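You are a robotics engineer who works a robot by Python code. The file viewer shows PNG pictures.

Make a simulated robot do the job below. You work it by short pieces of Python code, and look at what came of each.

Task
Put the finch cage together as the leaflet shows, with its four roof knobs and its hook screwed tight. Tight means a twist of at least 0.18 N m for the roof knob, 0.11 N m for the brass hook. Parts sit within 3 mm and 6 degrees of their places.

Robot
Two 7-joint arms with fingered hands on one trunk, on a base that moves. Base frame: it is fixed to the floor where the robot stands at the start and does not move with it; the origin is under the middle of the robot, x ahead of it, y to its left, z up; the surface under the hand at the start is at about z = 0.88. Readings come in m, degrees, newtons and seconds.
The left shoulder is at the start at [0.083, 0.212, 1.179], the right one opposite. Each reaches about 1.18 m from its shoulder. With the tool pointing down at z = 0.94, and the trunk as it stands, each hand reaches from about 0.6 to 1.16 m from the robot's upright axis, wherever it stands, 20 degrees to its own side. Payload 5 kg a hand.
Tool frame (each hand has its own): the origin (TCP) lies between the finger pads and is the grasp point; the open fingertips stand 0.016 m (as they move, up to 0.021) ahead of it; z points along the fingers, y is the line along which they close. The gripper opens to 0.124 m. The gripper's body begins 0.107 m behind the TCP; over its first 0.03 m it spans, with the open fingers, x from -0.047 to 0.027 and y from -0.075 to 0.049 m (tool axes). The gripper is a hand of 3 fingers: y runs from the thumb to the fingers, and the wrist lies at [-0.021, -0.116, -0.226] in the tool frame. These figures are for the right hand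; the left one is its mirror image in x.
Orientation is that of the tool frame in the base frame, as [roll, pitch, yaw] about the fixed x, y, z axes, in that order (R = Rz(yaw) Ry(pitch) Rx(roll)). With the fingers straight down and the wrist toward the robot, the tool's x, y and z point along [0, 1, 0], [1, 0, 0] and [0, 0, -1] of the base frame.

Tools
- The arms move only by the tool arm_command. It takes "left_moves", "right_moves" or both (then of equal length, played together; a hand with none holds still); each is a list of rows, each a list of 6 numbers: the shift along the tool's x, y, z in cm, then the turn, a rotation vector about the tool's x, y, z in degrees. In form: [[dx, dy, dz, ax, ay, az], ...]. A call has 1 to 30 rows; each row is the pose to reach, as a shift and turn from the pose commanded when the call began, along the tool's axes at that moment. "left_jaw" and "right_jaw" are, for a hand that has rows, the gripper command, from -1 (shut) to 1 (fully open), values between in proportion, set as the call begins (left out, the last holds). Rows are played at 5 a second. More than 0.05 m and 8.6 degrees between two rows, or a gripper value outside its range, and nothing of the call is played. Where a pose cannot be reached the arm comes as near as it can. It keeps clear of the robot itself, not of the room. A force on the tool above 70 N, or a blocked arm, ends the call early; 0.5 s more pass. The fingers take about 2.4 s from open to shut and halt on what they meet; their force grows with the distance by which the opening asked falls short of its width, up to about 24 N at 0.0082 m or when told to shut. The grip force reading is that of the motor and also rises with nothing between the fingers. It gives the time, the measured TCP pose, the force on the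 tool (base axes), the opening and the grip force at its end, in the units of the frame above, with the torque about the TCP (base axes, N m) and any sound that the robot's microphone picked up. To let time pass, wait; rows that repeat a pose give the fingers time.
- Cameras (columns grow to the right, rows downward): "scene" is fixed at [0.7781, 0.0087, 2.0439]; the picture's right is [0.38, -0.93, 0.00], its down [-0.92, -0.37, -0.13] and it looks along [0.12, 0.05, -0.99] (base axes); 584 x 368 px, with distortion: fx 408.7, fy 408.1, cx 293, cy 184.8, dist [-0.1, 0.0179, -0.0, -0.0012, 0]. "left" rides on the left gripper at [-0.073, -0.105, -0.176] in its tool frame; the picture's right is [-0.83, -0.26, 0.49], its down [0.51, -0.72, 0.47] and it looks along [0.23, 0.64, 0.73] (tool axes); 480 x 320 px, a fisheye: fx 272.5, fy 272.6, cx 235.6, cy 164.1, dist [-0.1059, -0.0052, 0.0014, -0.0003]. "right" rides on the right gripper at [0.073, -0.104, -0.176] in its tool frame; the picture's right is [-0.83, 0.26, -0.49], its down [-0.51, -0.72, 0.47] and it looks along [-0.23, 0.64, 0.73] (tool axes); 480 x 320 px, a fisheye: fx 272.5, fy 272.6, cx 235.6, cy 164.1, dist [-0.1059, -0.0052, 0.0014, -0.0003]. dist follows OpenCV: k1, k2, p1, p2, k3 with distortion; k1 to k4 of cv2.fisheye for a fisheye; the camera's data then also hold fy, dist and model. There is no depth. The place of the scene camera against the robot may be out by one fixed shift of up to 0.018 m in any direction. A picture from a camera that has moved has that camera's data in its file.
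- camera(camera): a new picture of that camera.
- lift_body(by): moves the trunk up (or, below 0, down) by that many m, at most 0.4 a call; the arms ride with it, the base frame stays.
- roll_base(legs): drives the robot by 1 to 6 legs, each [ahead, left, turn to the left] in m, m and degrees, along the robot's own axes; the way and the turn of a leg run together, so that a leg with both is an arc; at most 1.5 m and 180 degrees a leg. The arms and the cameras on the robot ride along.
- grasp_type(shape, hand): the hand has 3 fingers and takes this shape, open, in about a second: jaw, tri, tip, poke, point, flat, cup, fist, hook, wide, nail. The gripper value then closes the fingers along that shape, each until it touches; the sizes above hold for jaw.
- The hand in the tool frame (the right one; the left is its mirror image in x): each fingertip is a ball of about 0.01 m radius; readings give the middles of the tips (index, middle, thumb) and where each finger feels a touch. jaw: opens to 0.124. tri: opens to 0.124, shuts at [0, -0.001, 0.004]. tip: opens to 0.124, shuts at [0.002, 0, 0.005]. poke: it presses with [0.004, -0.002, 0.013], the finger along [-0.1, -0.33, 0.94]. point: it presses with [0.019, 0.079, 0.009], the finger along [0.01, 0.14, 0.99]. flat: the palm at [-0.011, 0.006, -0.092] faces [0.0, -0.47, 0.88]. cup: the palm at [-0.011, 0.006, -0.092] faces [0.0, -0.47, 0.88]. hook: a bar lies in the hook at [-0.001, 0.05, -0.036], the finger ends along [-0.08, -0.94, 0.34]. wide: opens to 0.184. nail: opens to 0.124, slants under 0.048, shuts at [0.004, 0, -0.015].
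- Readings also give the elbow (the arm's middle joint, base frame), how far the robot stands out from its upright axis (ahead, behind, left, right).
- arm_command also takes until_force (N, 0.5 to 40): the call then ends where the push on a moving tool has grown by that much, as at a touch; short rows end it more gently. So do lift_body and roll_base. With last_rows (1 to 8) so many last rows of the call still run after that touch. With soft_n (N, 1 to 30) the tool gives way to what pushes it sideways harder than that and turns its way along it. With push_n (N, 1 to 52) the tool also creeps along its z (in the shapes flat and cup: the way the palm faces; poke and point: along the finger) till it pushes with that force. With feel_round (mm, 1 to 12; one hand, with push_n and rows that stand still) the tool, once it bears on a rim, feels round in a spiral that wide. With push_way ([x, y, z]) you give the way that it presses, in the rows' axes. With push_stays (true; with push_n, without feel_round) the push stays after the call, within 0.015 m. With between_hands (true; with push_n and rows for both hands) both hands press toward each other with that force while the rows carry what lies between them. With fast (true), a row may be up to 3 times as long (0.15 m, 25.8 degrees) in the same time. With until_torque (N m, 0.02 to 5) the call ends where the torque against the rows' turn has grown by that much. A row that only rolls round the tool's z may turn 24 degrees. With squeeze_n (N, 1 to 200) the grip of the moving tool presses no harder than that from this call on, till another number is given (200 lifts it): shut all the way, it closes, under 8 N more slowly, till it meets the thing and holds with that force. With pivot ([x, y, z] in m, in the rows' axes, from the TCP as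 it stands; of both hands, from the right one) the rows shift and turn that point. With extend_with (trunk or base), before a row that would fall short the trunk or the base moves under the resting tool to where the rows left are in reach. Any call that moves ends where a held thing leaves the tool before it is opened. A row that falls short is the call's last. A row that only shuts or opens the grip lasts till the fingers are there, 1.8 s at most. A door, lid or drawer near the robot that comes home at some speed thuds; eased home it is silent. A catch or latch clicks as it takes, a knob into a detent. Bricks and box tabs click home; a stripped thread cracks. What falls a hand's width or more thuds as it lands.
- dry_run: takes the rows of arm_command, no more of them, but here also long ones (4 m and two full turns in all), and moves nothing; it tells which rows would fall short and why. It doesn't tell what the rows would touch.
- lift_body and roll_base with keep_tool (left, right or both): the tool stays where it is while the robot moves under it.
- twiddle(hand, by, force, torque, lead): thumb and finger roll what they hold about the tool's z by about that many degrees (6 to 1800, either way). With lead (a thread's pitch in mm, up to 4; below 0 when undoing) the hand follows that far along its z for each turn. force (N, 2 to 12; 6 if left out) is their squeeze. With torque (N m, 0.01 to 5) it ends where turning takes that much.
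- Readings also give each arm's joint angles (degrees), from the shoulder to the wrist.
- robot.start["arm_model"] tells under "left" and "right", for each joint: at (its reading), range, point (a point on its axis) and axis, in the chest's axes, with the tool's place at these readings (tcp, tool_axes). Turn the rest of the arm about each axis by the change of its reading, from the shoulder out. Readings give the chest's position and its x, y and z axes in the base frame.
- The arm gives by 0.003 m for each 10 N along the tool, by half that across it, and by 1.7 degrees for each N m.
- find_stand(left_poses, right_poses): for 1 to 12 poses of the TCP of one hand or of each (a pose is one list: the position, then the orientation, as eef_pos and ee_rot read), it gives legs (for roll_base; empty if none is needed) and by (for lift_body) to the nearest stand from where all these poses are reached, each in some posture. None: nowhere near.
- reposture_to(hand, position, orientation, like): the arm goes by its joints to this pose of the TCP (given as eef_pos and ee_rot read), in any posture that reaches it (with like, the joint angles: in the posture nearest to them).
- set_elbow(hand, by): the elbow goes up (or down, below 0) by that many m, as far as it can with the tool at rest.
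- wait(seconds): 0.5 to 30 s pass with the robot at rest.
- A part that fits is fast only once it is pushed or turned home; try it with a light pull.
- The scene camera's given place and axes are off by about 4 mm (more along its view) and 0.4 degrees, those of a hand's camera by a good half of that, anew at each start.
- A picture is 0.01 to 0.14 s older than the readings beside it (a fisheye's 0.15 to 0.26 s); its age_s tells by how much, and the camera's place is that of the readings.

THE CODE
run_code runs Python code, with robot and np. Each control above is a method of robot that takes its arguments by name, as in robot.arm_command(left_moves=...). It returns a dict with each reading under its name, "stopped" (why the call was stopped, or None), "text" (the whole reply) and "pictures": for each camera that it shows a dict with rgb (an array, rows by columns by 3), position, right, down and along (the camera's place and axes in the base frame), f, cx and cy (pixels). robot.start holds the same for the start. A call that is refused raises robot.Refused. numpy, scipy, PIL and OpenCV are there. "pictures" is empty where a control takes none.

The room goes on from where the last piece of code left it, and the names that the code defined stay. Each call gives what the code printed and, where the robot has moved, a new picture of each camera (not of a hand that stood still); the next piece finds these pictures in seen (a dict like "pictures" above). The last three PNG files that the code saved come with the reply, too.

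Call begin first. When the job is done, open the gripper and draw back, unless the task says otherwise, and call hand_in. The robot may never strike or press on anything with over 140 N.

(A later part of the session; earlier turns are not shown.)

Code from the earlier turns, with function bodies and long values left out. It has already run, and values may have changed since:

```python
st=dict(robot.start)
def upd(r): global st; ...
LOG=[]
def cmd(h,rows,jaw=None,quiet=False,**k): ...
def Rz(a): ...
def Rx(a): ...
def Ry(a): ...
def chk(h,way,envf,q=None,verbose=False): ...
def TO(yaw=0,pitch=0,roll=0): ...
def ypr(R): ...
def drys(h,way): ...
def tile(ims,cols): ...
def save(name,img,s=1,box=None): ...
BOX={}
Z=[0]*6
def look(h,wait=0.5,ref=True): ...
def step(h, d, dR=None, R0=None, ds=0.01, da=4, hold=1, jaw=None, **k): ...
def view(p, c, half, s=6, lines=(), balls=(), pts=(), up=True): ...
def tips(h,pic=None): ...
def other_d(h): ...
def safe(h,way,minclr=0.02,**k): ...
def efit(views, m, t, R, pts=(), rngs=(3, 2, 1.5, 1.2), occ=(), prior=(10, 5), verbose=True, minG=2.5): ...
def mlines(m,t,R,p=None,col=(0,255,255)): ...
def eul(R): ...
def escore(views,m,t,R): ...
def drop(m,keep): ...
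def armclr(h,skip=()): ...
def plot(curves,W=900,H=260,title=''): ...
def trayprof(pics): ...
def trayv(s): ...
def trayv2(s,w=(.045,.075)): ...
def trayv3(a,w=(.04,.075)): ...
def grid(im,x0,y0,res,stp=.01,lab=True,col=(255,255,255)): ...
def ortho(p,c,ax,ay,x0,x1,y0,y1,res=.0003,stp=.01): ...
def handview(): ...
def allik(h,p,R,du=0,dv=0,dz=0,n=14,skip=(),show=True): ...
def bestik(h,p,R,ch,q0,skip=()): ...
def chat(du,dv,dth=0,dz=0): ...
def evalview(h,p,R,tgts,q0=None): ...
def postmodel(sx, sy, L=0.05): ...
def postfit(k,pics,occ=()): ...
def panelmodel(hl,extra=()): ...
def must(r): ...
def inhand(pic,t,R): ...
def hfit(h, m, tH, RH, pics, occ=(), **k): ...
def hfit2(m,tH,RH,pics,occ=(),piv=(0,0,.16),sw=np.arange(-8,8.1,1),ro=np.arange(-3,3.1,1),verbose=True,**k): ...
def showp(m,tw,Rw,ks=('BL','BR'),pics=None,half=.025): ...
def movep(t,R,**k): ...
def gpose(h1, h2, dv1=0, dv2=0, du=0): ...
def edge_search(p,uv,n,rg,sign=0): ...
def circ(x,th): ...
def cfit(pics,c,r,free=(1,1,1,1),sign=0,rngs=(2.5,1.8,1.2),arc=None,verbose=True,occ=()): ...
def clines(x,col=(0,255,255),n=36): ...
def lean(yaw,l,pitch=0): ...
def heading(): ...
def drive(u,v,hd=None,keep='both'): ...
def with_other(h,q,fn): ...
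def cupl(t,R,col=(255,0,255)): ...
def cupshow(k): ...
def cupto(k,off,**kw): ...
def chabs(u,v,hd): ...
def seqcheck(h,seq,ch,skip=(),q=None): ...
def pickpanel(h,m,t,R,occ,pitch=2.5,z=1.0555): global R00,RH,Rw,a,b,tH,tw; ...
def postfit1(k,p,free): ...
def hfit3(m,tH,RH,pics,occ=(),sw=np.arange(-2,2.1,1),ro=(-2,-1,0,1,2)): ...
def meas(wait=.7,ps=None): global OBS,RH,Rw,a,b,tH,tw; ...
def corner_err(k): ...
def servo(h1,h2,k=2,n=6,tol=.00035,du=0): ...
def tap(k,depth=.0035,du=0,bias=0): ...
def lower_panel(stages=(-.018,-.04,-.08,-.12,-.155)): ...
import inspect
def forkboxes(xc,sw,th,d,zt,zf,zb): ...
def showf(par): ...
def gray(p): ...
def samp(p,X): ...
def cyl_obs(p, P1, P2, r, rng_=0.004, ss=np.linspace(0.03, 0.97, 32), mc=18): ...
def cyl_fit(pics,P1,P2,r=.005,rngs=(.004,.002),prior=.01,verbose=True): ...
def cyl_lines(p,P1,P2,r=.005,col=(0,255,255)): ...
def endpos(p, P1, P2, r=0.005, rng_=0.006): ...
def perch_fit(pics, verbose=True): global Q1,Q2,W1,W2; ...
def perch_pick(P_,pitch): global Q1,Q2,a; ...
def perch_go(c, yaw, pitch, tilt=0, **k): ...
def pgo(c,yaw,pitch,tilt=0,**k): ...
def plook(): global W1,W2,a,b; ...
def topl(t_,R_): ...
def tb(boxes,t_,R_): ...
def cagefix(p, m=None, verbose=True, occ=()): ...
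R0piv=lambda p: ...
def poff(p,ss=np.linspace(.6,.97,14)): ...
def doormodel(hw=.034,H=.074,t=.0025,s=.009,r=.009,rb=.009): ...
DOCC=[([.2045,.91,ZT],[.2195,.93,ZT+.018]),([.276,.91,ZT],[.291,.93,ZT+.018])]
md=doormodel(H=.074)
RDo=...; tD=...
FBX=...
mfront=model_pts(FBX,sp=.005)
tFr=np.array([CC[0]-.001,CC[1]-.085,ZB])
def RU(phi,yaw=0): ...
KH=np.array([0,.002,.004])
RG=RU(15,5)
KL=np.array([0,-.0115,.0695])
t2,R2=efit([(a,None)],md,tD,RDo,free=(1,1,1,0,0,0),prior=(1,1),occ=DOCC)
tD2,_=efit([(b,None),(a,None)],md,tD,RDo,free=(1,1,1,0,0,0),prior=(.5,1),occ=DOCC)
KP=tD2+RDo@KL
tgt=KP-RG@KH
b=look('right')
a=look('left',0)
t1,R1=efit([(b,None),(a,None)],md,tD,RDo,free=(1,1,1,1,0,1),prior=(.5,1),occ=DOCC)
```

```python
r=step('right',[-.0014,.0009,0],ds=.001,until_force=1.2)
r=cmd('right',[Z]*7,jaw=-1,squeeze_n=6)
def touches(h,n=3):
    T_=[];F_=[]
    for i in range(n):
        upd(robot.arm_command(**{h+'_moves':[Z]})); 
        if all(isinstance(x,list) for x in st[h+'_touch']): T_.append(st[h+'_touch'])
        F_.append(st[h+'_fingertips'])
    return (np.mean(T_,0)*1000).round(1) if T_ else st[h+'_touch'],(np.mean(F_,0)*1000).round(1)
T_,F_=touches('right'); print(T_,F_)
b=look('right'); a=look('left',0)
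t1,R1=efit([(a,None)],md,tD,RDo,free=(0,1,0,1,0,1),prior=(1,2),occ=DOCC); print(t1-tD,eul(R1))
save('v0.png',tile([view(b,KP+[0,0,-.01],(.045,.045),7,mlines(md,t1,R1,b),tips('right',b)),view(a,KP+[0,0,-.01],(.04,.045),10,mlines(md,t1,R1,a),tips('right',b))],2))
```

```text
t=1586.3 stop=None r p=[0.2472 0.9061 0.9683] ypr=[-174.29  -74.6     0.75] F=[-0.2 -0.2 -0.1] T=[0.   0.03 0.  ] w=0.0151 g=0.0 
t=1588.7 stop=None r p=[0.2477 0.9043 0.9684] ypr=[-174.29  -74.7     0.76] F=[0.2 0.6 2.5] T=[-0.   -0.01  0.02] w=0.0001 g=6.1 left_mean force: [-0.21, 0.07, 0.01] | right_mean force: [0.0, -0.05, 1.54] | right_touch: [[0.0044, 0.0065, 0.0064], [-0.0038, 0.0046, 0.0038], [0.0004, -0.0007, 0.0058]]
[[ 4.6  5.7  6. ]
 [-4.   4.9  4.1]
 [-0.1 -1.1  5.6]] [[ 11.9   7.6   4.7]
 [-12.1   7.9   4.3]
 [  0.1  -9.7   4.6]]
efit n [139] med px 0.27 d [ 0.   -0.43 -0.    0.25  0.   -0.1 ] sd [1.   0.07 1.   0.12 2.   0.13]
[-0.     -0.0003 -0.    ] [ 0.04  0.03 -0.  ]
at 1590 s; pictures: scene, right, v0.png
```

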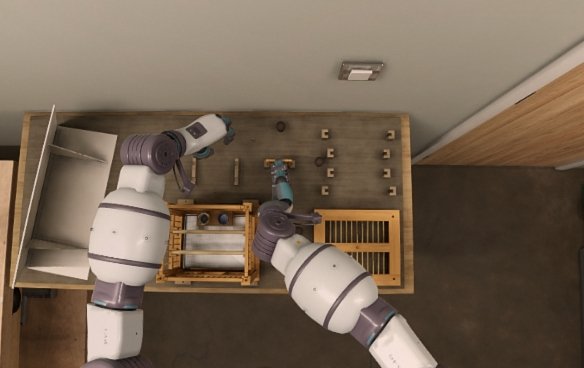

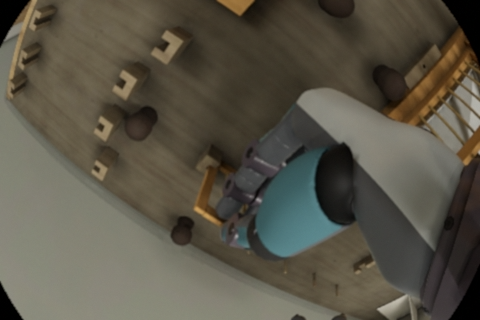

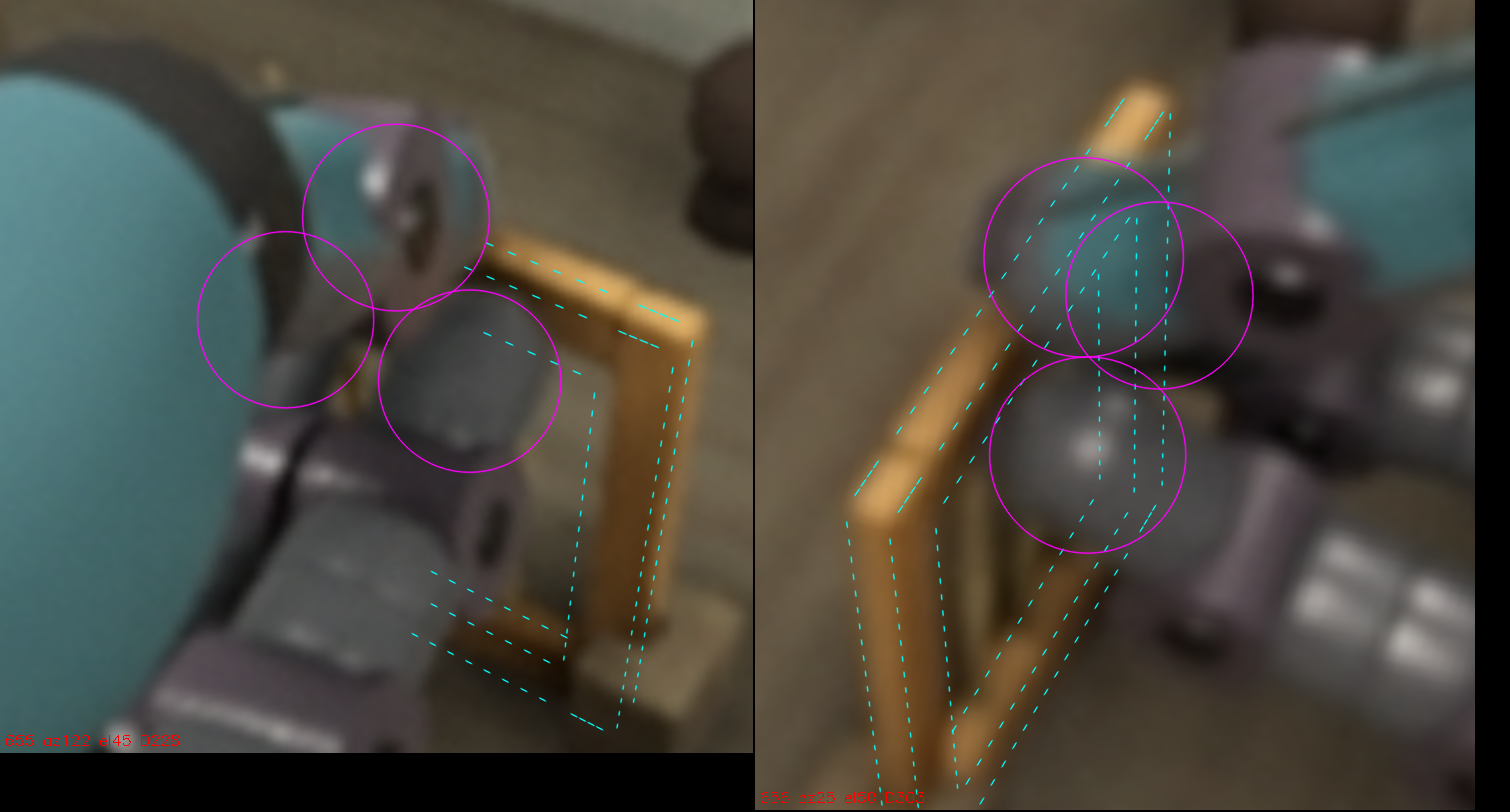

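```python
cmd('right',[Z]*4,jaw=-.86,quiet=True); print(st['right_gripper_width'])
r=step('right',RG[:,2]*.002+[0,0,.0007],ds=.001,until_force=1.2)
r=cmd('right',[Z]*7,jaw=-1,squeeze_n=6)
T_,F_=touches('right',4); print(T_,F_)
b=look('right'); a=look('left',0)
t1,R1=efit([(a,None)],md,tD,RDo,free=(0,1,0,1,0,1),prior=(1,2),occ=DOCC); print(t1-tD,eul(R1),b['p'])
```

```text
0.0091
t=1592.6 stop=None r p=[0.2479 0.9081 0.9676] ypr=[-174.29  -74.7     0.76] F=[ 0.7 -0.2 -0.3] T=[-0.01 -0.01 -0.04] w=0.0091 g=0.1 
t=1594.4 stop=None r p=[0.2481 0.9075 0.968 ] ypr=[-174.29  -74.6     0.75] F=[-0.4 -0.7  1.9] T=[ 0.01 -0.   -0.04] w=0.0023 g=5.8 left_mean force: [0.18, -0.05, 0.01] | right_mean force: [-0.55, -0.21, 1.02] | right_touch: [[0.0102, 0.0068, 0.011], [-0.0032, 0.0055, 0.0036], [0.0, -0.002, 0.0054]]
[[10.1  7.  10.9]
 [-4.2  4.8  3.2]
 [ 0.2 -1.9  4.8]] [[ 12.6   7.6   4. ]
 [-11.9   8.    4. ]
 [  0.1  -9.7   3. ]]
efit n [145] med px 0.25 d [ 0.    0.7   0.   -1.75  0.    0.6 ] sd [1.   0.07 1.   0.12 2.   0.14]
[ 0.     -0.0004  0.    ] [ 0.74 -1.98  0.01] [0.2486 0.9074 0.9663]
at 1596 s; pictures: scene
```

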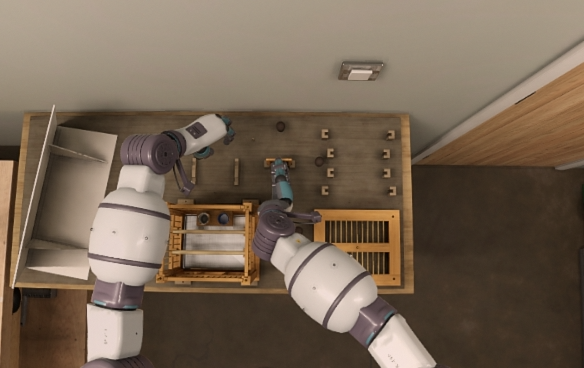

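```python
r=step('right',[0,-.0015,.010],ds=.002,until_force=2.5)
must(r); must(step('right',[0,0,.014],ds=.004,until_force=2.5,quiet=True))
def doorfit(ps,tH,RH,sw=(-4,-2,0,2,4),yw=(-3,0,3),verbose=True,occ=()):
    p0=ps[0]; fr=(p0['p'],p0['R']); V=[(p,fr) for p in ps]; c=tH+RH@KL; sc=[]
    for a_ in sw:
        for y_ in yw:
            for r_ in (-2,0,2):
                R1=RH@Rx(a_)@Rz(y_)@Ry(r_); sc.append((escore(V,md,c-R1@KL,R1),a_,y_,r_))
    sc.sort(reverse=True); best=None
    for _,a_,y_,r_ in sc[:3]:
        R1=RH@Rx(a_)@Rz(y_)@Ry(r_); t2,R2=efit(V,md,c-R1@KL,R1,verbose=False,piv=KL,prior=(.4,3),rngs=(2.5,1.8,1.2,1.2),occ=occ); s2=escore(V,md,t2,R2)
        if best is None or s2>best[0]: best=(s2,t2,R2)
    _,tH,RH=best; tw,Rw=p0['p']+p0['R']@tH,p0['R']@RH
    if verbose: print('pic',p0['id'],'score',round(best[0]),'knob in hand',((tH+RH@KL)*1000).round(1),'door',tw.round(4),eul(Rw),'touch',st.get('right_touch'))
    return tH,RH,tw,Rw
b=look('right'); a=look('left',0); RH=b['R'].T@R1; tH=np.array([0,.003,.0048])-RH@KL
tH,RH,tw,Rw=doorfit([b,a],tH,RH); b0=b
for i in range(2):
    b=look('right',1.5); a=look('left',0); tH,RH,tw,Rw=doorfit([b,a],tH,RH,sw=(-1,0,1),yw=(0,))
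save('v0.png',tile([view(b,tw+[0,0,.045],(.045,.05),7,mlines(md,tw,Rw,b),tips('right',b)),view(a,tw+[0,0,.045],(.04,.05),9,mlines(md,tw,Rw,a),tips('right',b))],2))
```

```text
t=1597.7 stop=None r p=[0.2481 0.9047 0.9776] ypr=[-174.18  -74.8     0.76] F=[ 0.7 -0.5  0.1] T=[-0.01 -0.02 -0.01] w=0.0025 g=5.7 right_touch: [[0.0054, 0.0069, 0.0063], [-0.0047, 0.0068, 0.0042], [-0.0001, 0.0002, 0.0051]]
pic 659 score 1219 knob in hand [-0.2  3.4  4. ] door [0.2488 0.9174 0.9159] [ 3.28 -2.28 -1.36] touch [[0.0054, 0.0071, 0.0054], [-0.0041, 0.0066, 0.0022], [-0.0003, 0.0002, 0.0052]]
pic 661 score 1196 knob in hand [-0.2  3.4  4. ] door [0.2488 0.9171 0.9159] [ 3.38 -2.46 -1.41] touch [[0.0051, 0.007, 0.0052], [-0.0043, 0.0063, 0.0035], [-0.0001, -0.0005, 0.0049]]
pic 663 score 1170 knob in hand [-0.2  3.6  4.2] door [0.2487 0.9174 0.9157] [ 3.56 -2.35 -1.39] touch [[0.0054, 0.0071, 0.0054], [-0.0038, 0.0072, 0.0036], [-0.0001, 0.0, 0.0058]]
at 1602 s; pictures: scene, right, v0.png
```

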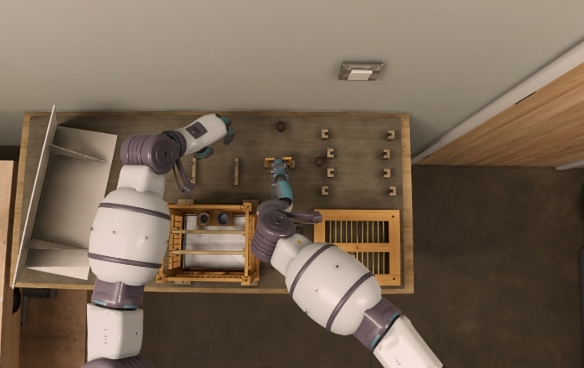

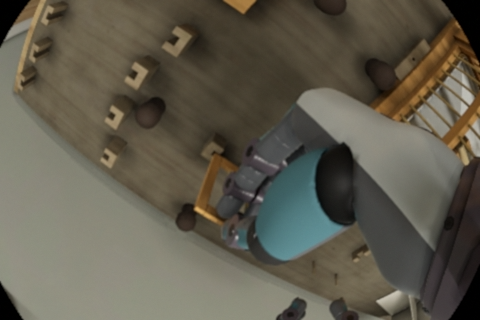

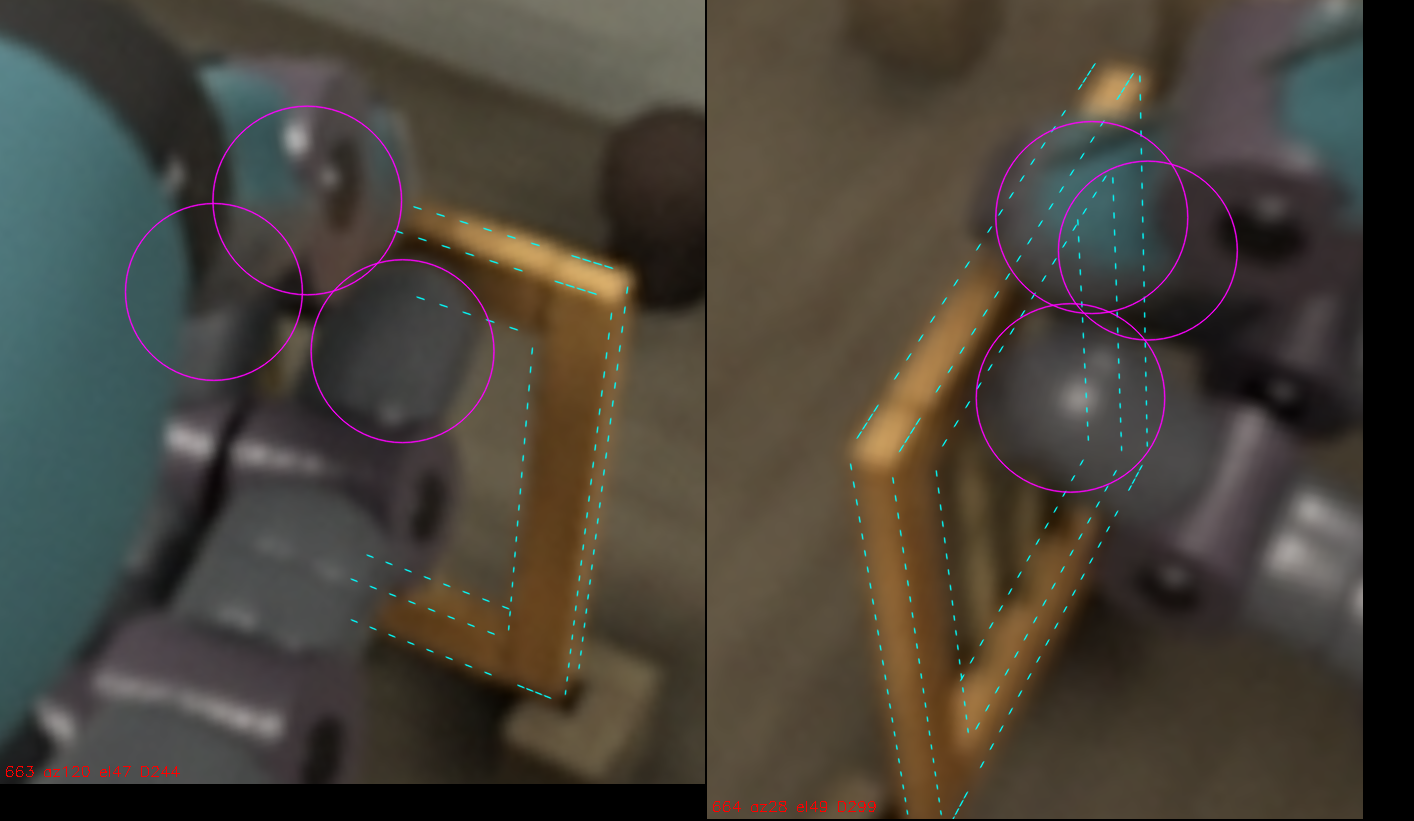

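```python
T_,F_=touches('right',6); print(T_,F_,st['right_gripper_width'],st['right_grip_force'] if 'right_grip_force' in st else '')
print([l[-420:] for l in LOG[-3:]][-1])
```

```text
[[ 5.   6.9  4.9]
 [-4.3  7.   3.1]
 [-0.   0.   5. ]] [[ 12.6   7.6   4. ]
 [-11.9   8.    4. ]
 [ -0.3  -8.7   1.9]] 0.0022 6.1
angles: [95.7, 9.6, -113.4, 64.3, 59.3, -46.2, -111.2]
right_elbow: [0.6031, -0.3462, 1.3282]
right joints allow a turn about the tool's z of: [360.0, -130.0]
trunk travel left (down, up): [-0.555, 0.009]
robot x, y, heading: [0.059, -0.2681, 19.6]
stands out: [1.057, 0.26, 0.424, 0.354]
chest position: [0.0502, -0.2667, 1.3745]
chest axes: [[0.9318, 0.3278, -0.1559], [-0.3318, 0.9433, 0.0], [0.1471, 0.0518, 0.9878]]
at 1604 s; pictures: scene
```

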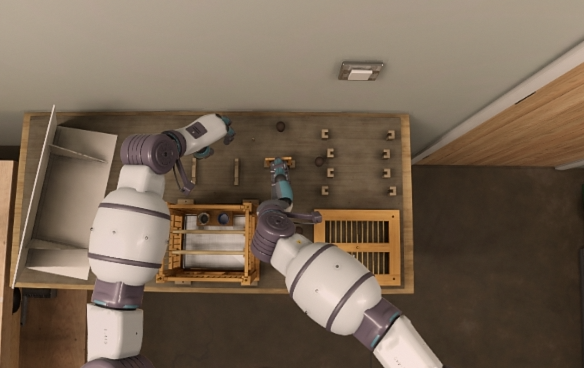

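```python
def door_hand(t_,R_): 
    Rh=R_@RH.T; return t_-Rh@tH,Rh
DS=tFr+[0,-.007,.064]   # door's bottom centre at the runner mouths
pD,RDh=door_hand(DS+[0,-.025,.010],np.eye(3)); print(pD,ypr(RDh))
BOX['door']=([0.205,0.908,0.8925],[0.291,0.932,0.911])
wR=[((.252,.895,1.04),RG),((.30,.78,1.05),RG),((.29,.58,1.055),RDh),((.22,.55,1.055),RDh),((.10,.555,1.055),RDh),(pD,RDh)]
wL=[((.05,.93,1.15),TO(-45,0)),((-.11,.75,1.16),TO(-80,0)),((-.11,.655,1.10),TO(-82,3)),((-.11,.655,1.035),TO(-82,3))]
print(chk('right',[(np.array(x),y) for x,y in wR],other_d('right')),drys('right',wR)[0]); print(chk('left',[(np.array(x),y) for x,y in wL],other_d('left')),drys('left',wL)[0])
```

```text
[0.0777 0.5706 1.0526] [176.9  -77.2   -4.81]
((np.float64(-0.008), 10), np.float64(0.0), array([  98.,    2., -109.,  107.,   44.,  -83.,  -68.])) every row is in reach
((np.float64(0.024), 3), np.float64(0.0), array([ 73.,  61., -65.,  80., 115., -73., -70.])) every row is in reach
at 1604 s; pictures: scene
```

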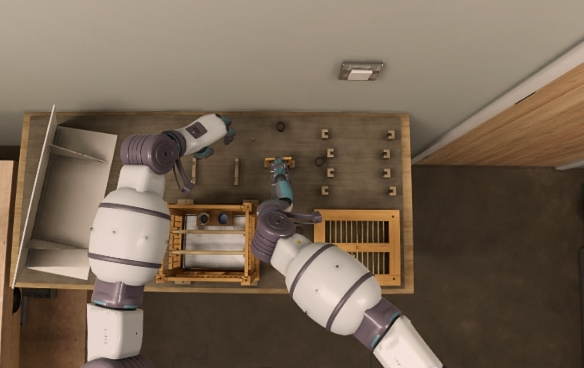

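```python
must(safe('left',wL,ds=.04,da=7,quiet=True))
print(st['right_touch'])
r=safe('right',wR,ds=.03,minclr=.008); must(r)
b=look('right'); a=look('left',0); tH,RH,tw,Rw=doorfit([b,a],tH,RH,sw=(-2,0,2),yw=(-2,0,2))
def dshow(half=.05):
    c=tw+[0,0,.015]; L=lambda p:mlines(md,tw,Rw,p,(255,0,255))+mlines(mfront,tFr,np.eye(3),p)
    save('v0.png',tile([view(b,c+[.012,0,0],(half*.8,half),8*.05/half,L(b)),view(a,c,(half*.7,half),11*.05/half,L(a))],2))
dshow()
```

```text
[[0.0048, 0.007, 0.0055], [-0.0041, 0.0073, 0.0024], [0.0006, 0.0005, 0.0037]]
t=1613.7 stop=None r p=[0.0813 0.5723 1.0535] ypr=[177.05 -77.15  -4.95] F=[ 0.5  0.1 -0.4] T=[ 0.01  0.01 -0.01] w=0.002 g=5.7 right_touch: [[0.0047, 0.0072, 0.0045], [-0.0037, 0.0073, 0.0032], [-0.0005, 0.0001, 0.0036]]
   clr plan (np.float64(0.028), 2) now (np.float64(0.028), 2) q [98.4, 2.7, -108.9, 107.5, 43.8, -83.3, -68.6]
pic 665 score 1087 knob in hand [-0.6  4.4  5.8] door [0.079  0.5848 0.9758] [ 0.19 -0.76 -0.28] touch [[0.0051, 0.0075, 0.0051], [-0.0047, 0.0072, 0.0029], [-0.0001, -0.0002, 0.0039]]
at 1614 s; pictures: scene, right, left, v0.png
```

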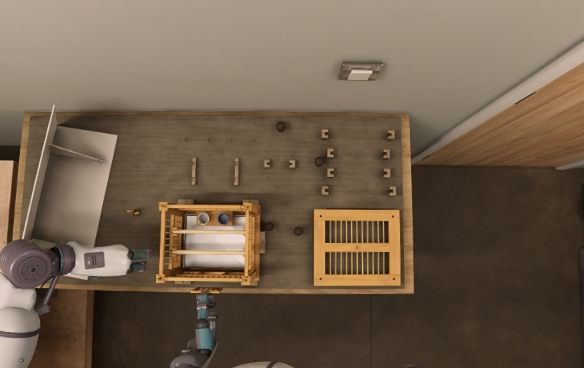

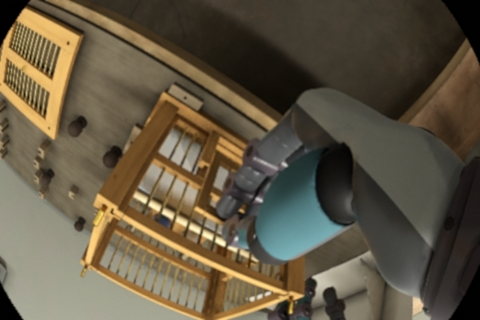

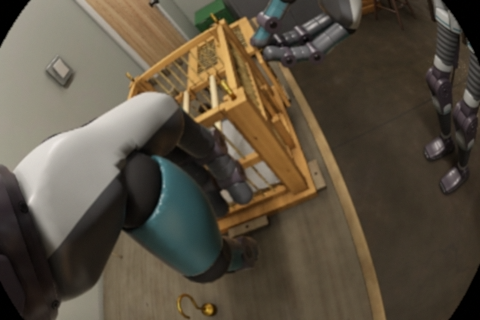

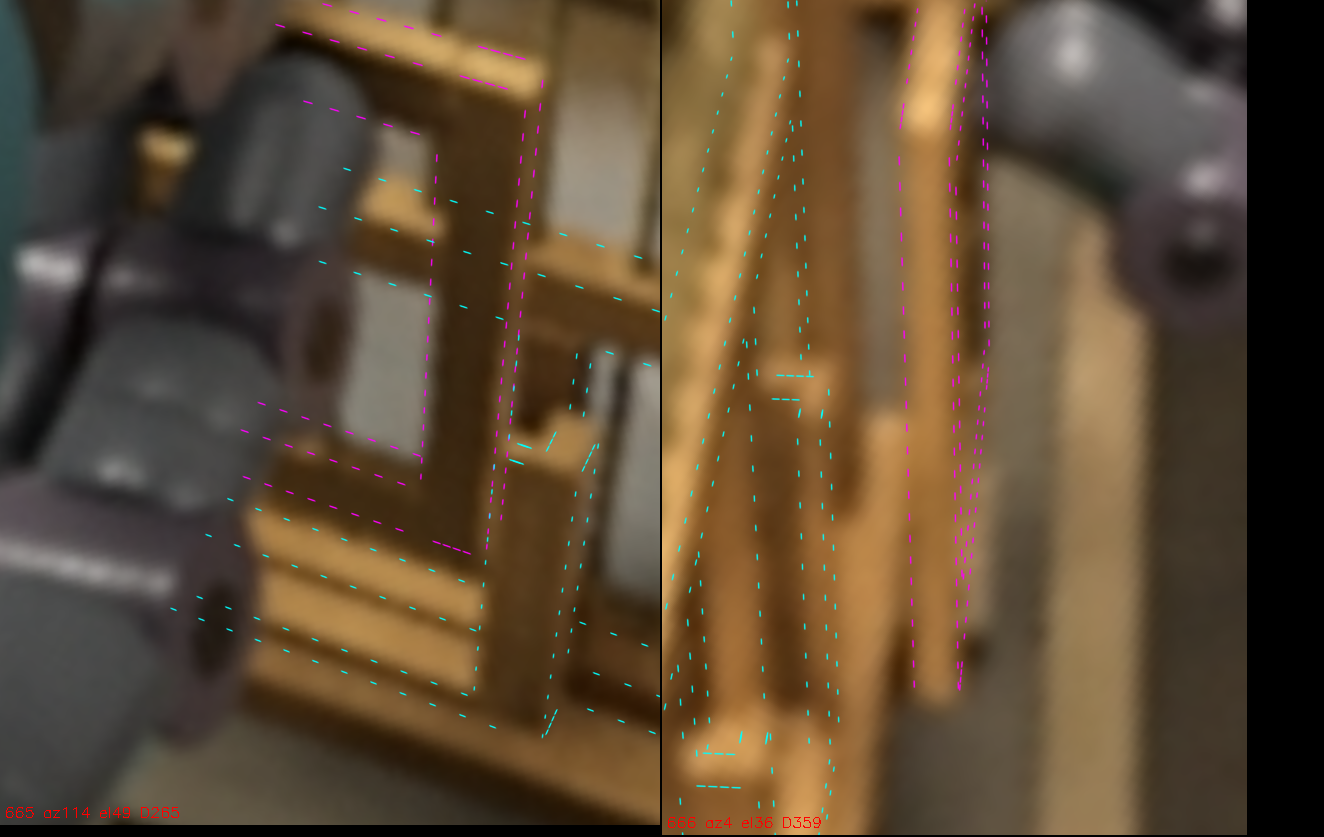

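```python
def dgo(t_,R_,**k):
    p_,Rh=door_hand(np.array(t_),R_); return step('right',p_-b['p'],Rh@b['R'].T,b['R'],**k)
def dlook(half=.035):
    global a,b,tH,RH,tw,Rw
    b=look('right'); a=look('left',0); tH,RH,tw,Rw=doorfit([b,a],tH,RH,sw=(-1,0,1),yw=(-1,0,1))
    print('  corners',[((tw+Rw@[s_*.034,0,0]-DS-[s_*.034,0,0])*1000).round(1) for s_ in(-1,1)],'lm',b['nlm'],a['nlm']); dshow(half)
must(dgo(DS+[0,-.005,.006],Rx(1.5),ds=.004,until_force=1.5,quiet=True)); dlook()
r=dgo(DS+[0,.0003,.004],Rx(1.5),ds=.0015,until_force=1.2); dlook()
```

```text
pic 667 score 1139 knob in hand [0.3 4.8 5.8] door [0.0771 0.6048 0.9748] [0.13 1.52 0.63] touch [[0.0049, 0.0072, 0.0047], [-0.0041, 0.0063, 0.0041], [0.0001, 0.0004, 0.0031]]
  corners [array([-0.2, -5.7,  6.4]), array([-0.2, -5.5,  5.7])] lm 4 3
t=1617.5 stop=None r p=[0.0773 0.5928 1.049 ] ypr=[178.35 -79.48  -3.29] F=[0.4 0.5 0.1] T=[-0.01 -0.02 -0.02] w=0.002 g=5.1 right_touch: [[0.005, 0.0071, 0.0047], [-0.0054, 0.0063, 0.0038], [-0.0002, -0.0003, 0.0042]]
pic 669 score 1170 knob in hand [0.6 4.  5.6] door [0.0776 0.609  0.9743] [-0.11  0.57  0.13] touch [[0.005, 0.0074, 0.0049], [-0.006, 0.0063, 0.0043], [-0.0004, -0.0002, 0.0042]]
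  corners [array([ 0.3, -1.2,  5.7]), array([ 0.3, -1.4,  5.5])] lm 3 3
at 1618 s; pictures: scene, right, v0.png
```

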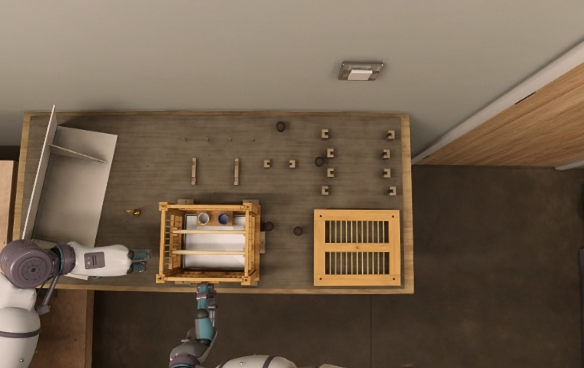

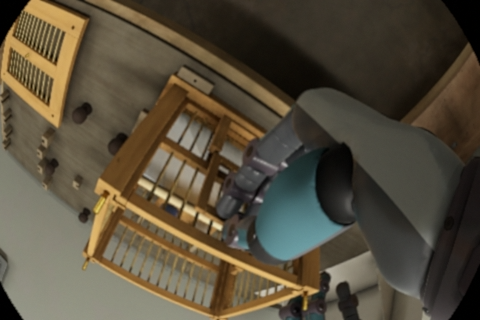

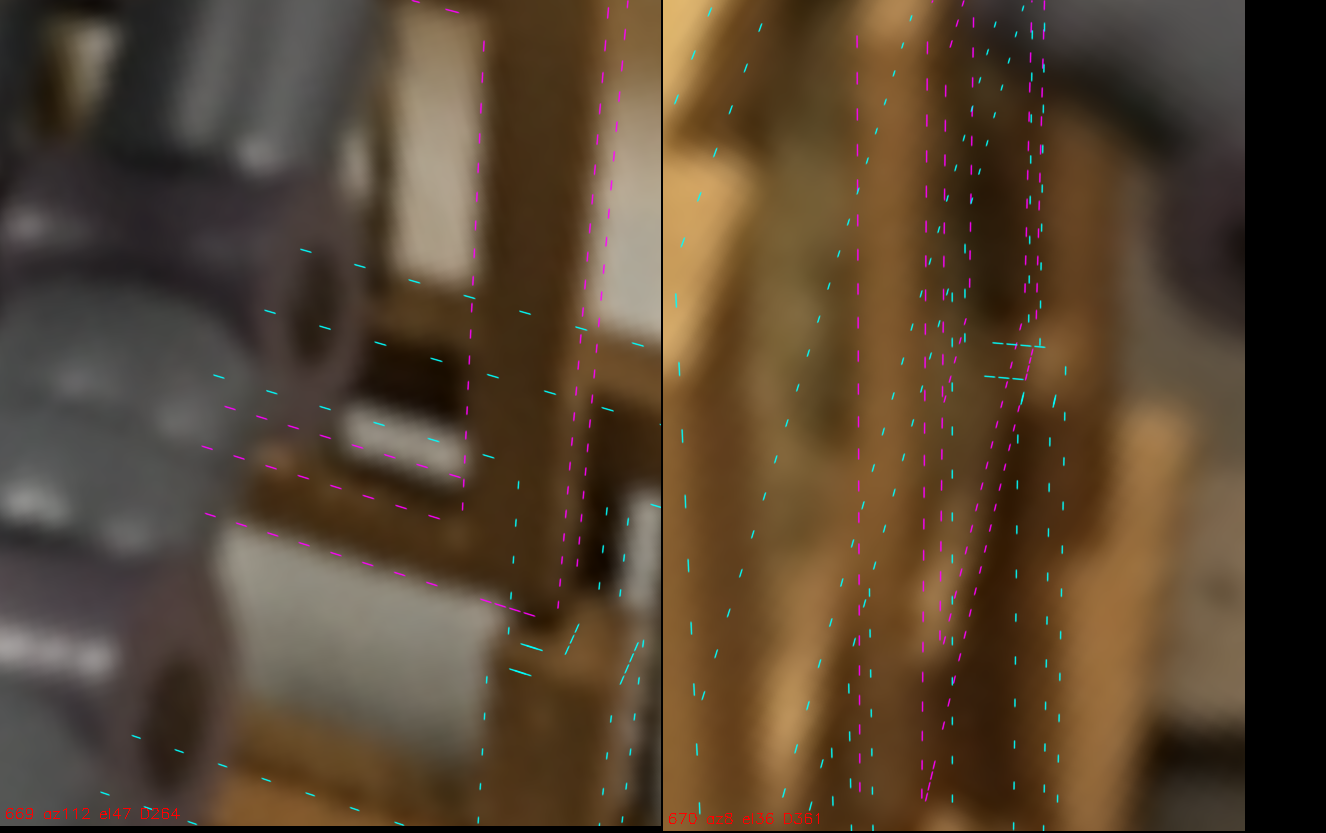

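```python
r=step('right',[-.0002,.0016,-.002],ds=.001,until_force=1.2); dlook(.045)
```

```text
t=1619.0 stop=None r p=[0.0773 0.595  1.0465] ypr=[178.25 -79.48  -3.29] F=[-0.2  0.3  0.2] T=[-0.02  0.02  0.  ] w=0.002 g=6.0 right_touch: [[0.007, 0.0072, 0.0074], [-0.0055, 0.0059, 0.0049], [-0.0007, 0.0, 0.003]]
pic 671 score 1221 knob in hand [0.5 4.7 6.5] door [0.0773 0.61   0.9706] [ 1.39 -0.93 -0.17] touch [[0.007, 0.0068, 0.0072], [-0.0074, 0.0063, 0.0054], [0.0003, -0.0001, 0.0036]]
  corners [array([ 0.1, -1.1,  1.8]), array([0. , 0.5, 2. ])] lm 3 3
at 1620 s; pictures: scene, v0.png
```

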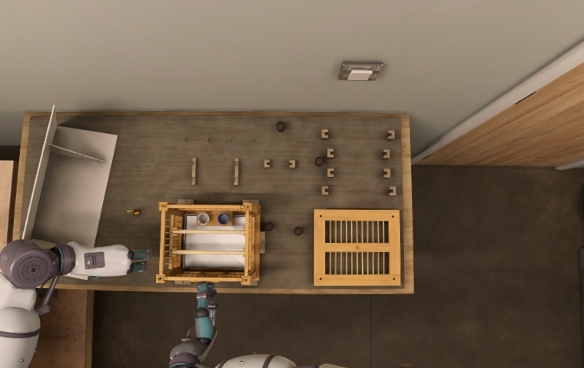

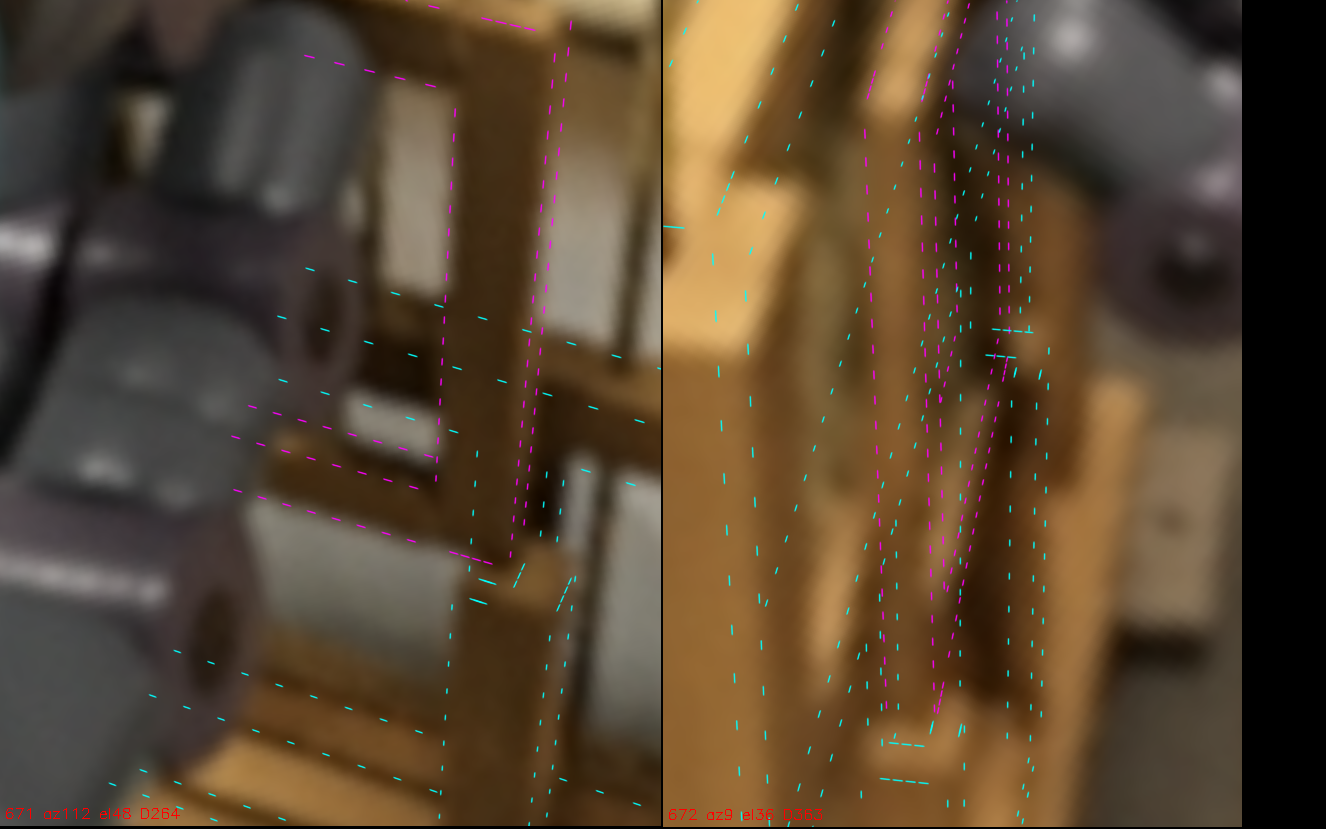

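```python
r=step('right',[0,-.0002,-.007],ds=.0012,until_force=1.5); dlook(.045)
```

```text
t=1621.2 stop=None r p=[0.0782 0.5951 1.0414] ypr=[178.25 -79.48  -3.29] F=[-0.2  0.2 -0.6] T=[0.01 0.04 0.01] w=0.002 g=6.4 right_touch: [[0.0059, 0.0068, 0.0061], [-0.0057, 0.0057, 0.0047], [0.0002, -0.0001, 0.0041]]
pic 673 score 1187 knob in hand [0.3 4.7 6.3] door [0.0776 0.61   0.964 ] [ 2.02 -0.99 -0.83] touch [[0.0063, 0.0071, 0.0058], [-0.0057, 0.0057, 0.005], [0.0001, -0.0007, 0.0039]]
  corners [array([ 0.4, -1.5, -5.2]), array([ 0.3,  0.9, -4.2])] lm 3 3
at 1622 s; pictures: scene, right, v0.png
```

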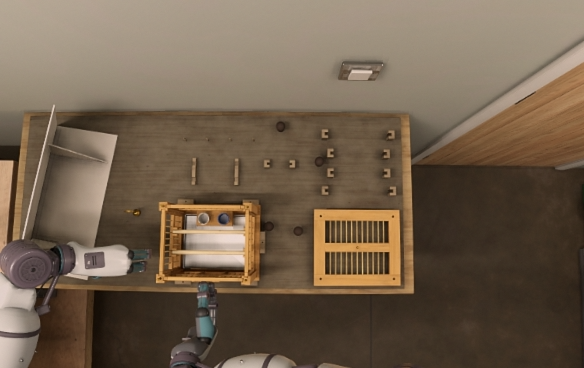

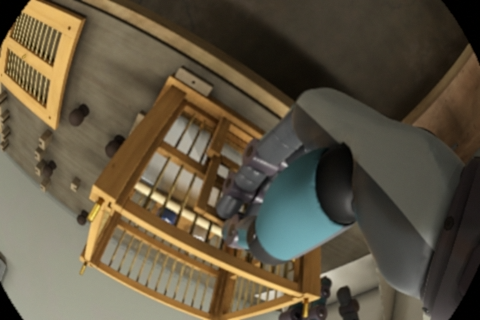

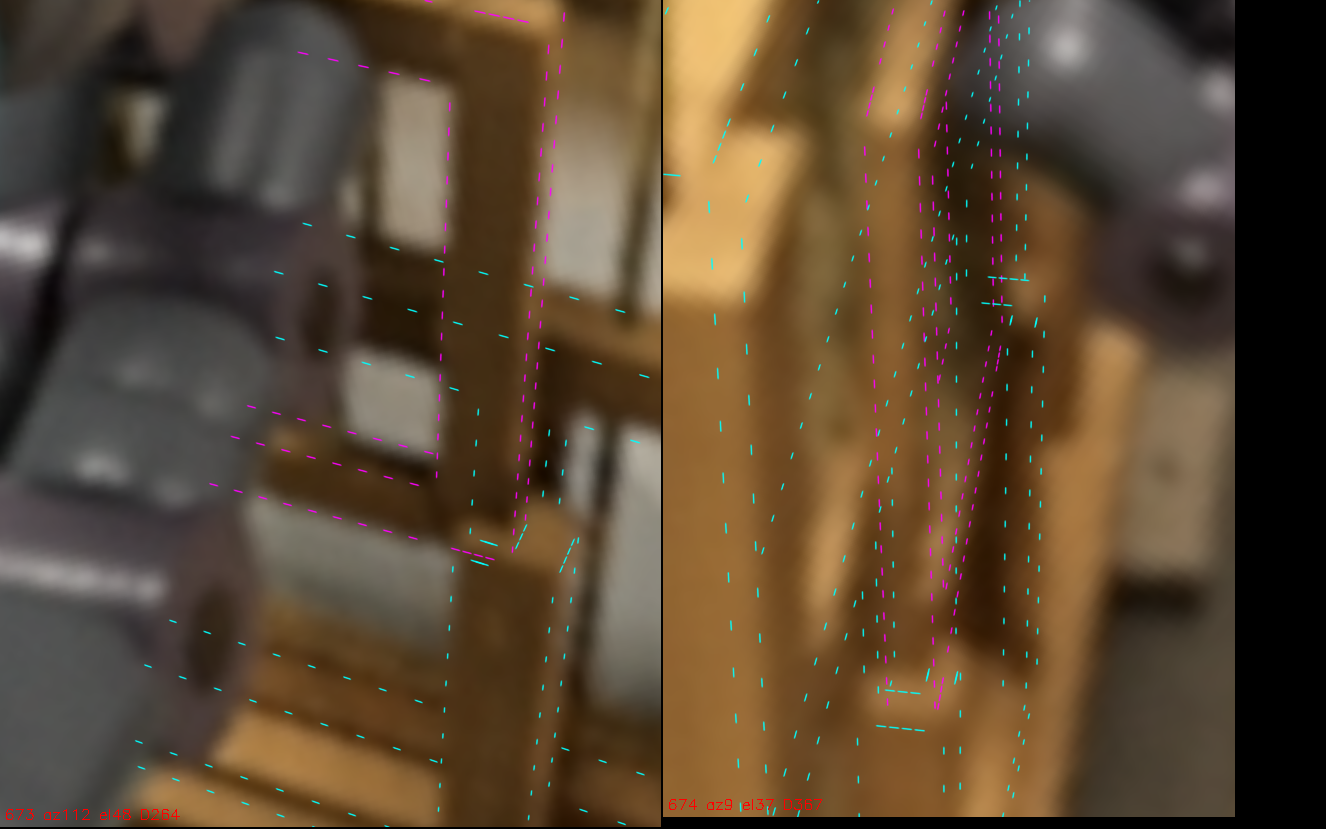

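```python
r=step('right',[-.0003,-.0004,-.022],ds=.002,until_force=2); dlook(.05)
if not r['stopped']:
    r=step('right',[0,0,-.026],ds=.002,until_force=2); dlook(.06)
```

```text
t=1624.6 stop=None r p=[0.0769 0.5948 1.0177] ypr=[178.25 -79.48  -3.29] F=[0.4 0.  0.2] T=[ 0.03 -0.01  0.  ] w=0.002 g=6.3 right_touch: [[0.0061, 0.0074, 0.0059], [-0.0059, 0.0061, 0.0042], [-0.0007, 0.001, 0.0046]]
pic 675 score 1054 knob in hand [0.2 4.2 5.7] door [0.0788 0.6079 0.9416] [ 0.1  -1.46 -1.64] touch [[0.0065, 0.0075, 0.005], [-0.0062, 0.0051, 0.0036], [-0.0008, 0.0016, 0.0039]]
  corners [array([  1.5,  -2.6, -28.1]), array([  1.5,  -2.4, -26.1])] lm 3 2
t=1628.1 stop=None r p=[0.077  0.595  0.9915] ypr=[178.25 -79.48  -3.29] F=[-0.2 -0.3 -0.8] T=[0.04 0.01 0.02] w=0.002 g=5.6 right_touch: [[0.0079, 0.0068, 0.0067], [-0.0063, 0.0061, 0.0052], [-0.0004, 0.0, 0.0038]]
pic 677 score 1083 knob in hand [-0.2  4.8  8.1] door [0.0797 0.6059 0.9146] [-1.07 -4.87 -3.2 ] touch [[0.0062, 0.0071, 0.0077], [-0.006, 0.0065, 0.0038], [-0.0004, -0.0002, 0.004]]
  corners [array([  2.5,  -4. , -56. ]), array([  2.4,  -4.9, -52.2])] lm 3 3
at 1629 s; pictures: scene, right, v0.png
```

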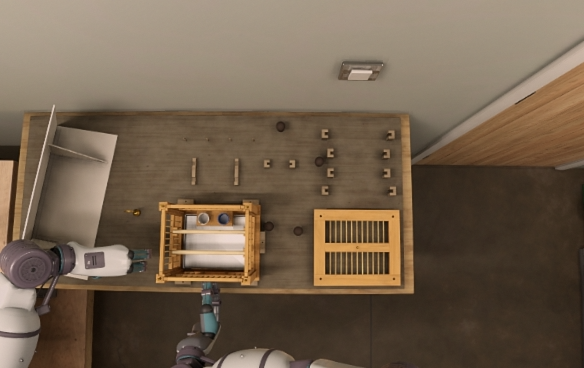

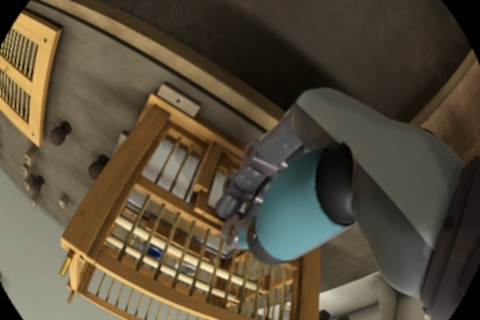

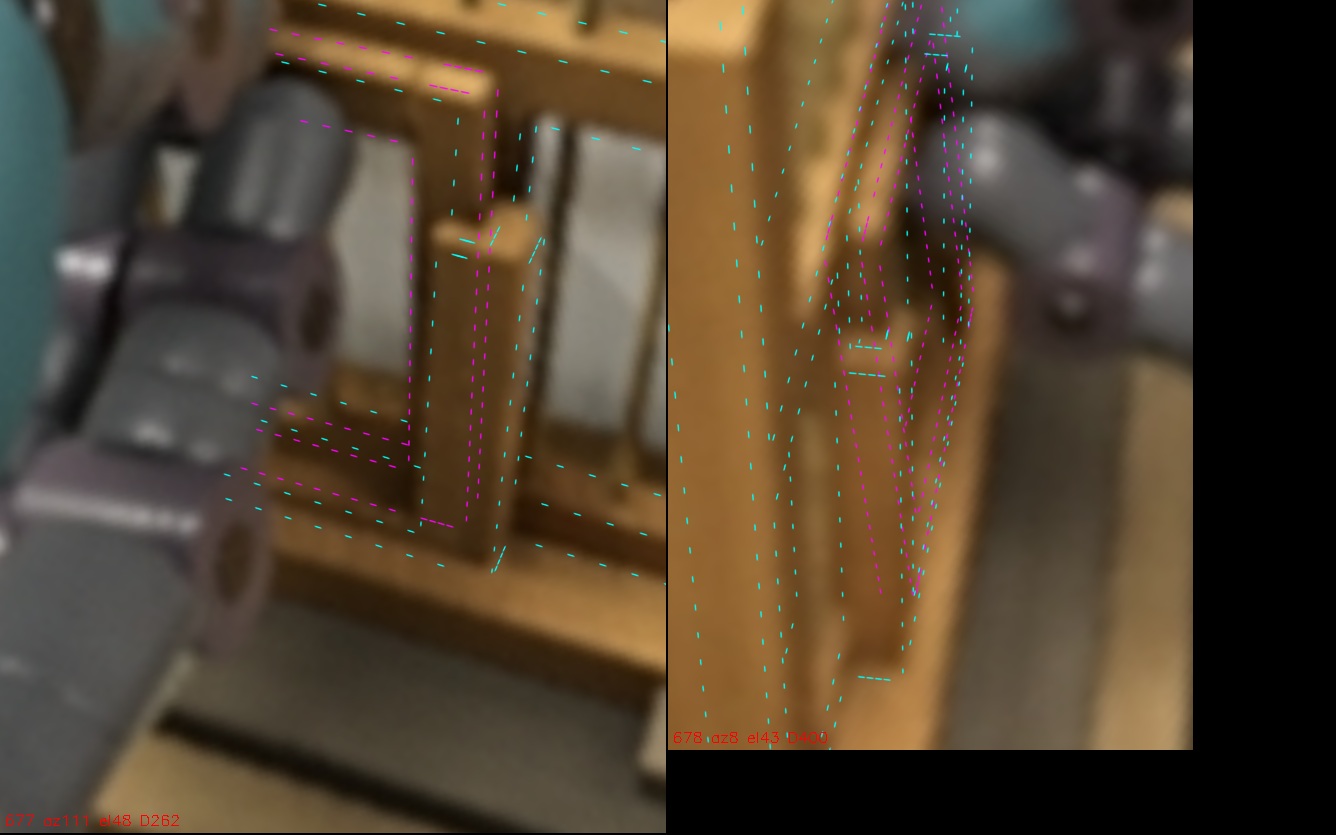

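```python
r=step('right',[0,-.0003,-.008],ds=.001,until_force=1.8)
cmd('right',[Z]*5,jaw=-.78)
must(step('right',[0,-.025,.002],ds=.003,until_force=2,quiet=True))
must(step('right',[-.03,-.04,.03],ds=.015,quiet=True))
b=look('right'); a=look('left',0); tDf=tFr+[0,-.007,.006]
ROCC=[(np.array(lo)+tFr,np.array(hi)+tFr) for lo,hi in FBX[7:]]
t_,R_=efit([(b,None)],md,tDf,np.eye(3),free=(1,0,1,0,1,0),prior=(2,1),occ=ROCC); print((t_-tDf)*1000,eul(R_))
save('v0.png',tile([view(b,tDf+[0,0,.04],(.06,.055),8,mlines(md,tDf,np.eye(3),b,(255,0,255)),[(tDf+KL,.005)]),view(a,tDf+[0,0,.04],(.04,.055),11,(),[(tDf+KL,.005)])],2))
BOX['doorf']=(tDf+[-.034,-.0165,0],tDf+[.034,.0025,.074])
```

```text
t=1629.9 stop=TOUCH row 4  r p=[0.0766 0.594  0.9905] ypr=[178.25 -79.48  -3.29] F=[0.4 0.5 1.9] T=[ 0.01 -0.   -0.03] w=0.0018 g=5.9 right_touch: [[0.0073, 0.0056, 0.0076], [-0.0051, 0.0057, 0.0026], [-0.0004, 0.0005, 0.0038]]
t=1631.9 stop=None r p=[0.0766 0.5941 0.9904] ypr=[178.25 -79.48  -3.29] F=[-0.2  0.3  0.2] T=[-0.01  0.    0.01] w=0.0115 g=0.1 left_mean force: [-0.04, -0.07, -0.08] | right_mean force: [-0.27, -0.27, 0.21]
efit n [158] med px 0.37 d [-0.15 -0.    3.79  0.    0.3   0.  ] sd [0.09 2.   0.07 1.   0.18 1.  ]
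[-0.3448  0.      3.7882] [-0.   0.   0.3]
at 1636 s; pictures: scene, right, v0.png
```

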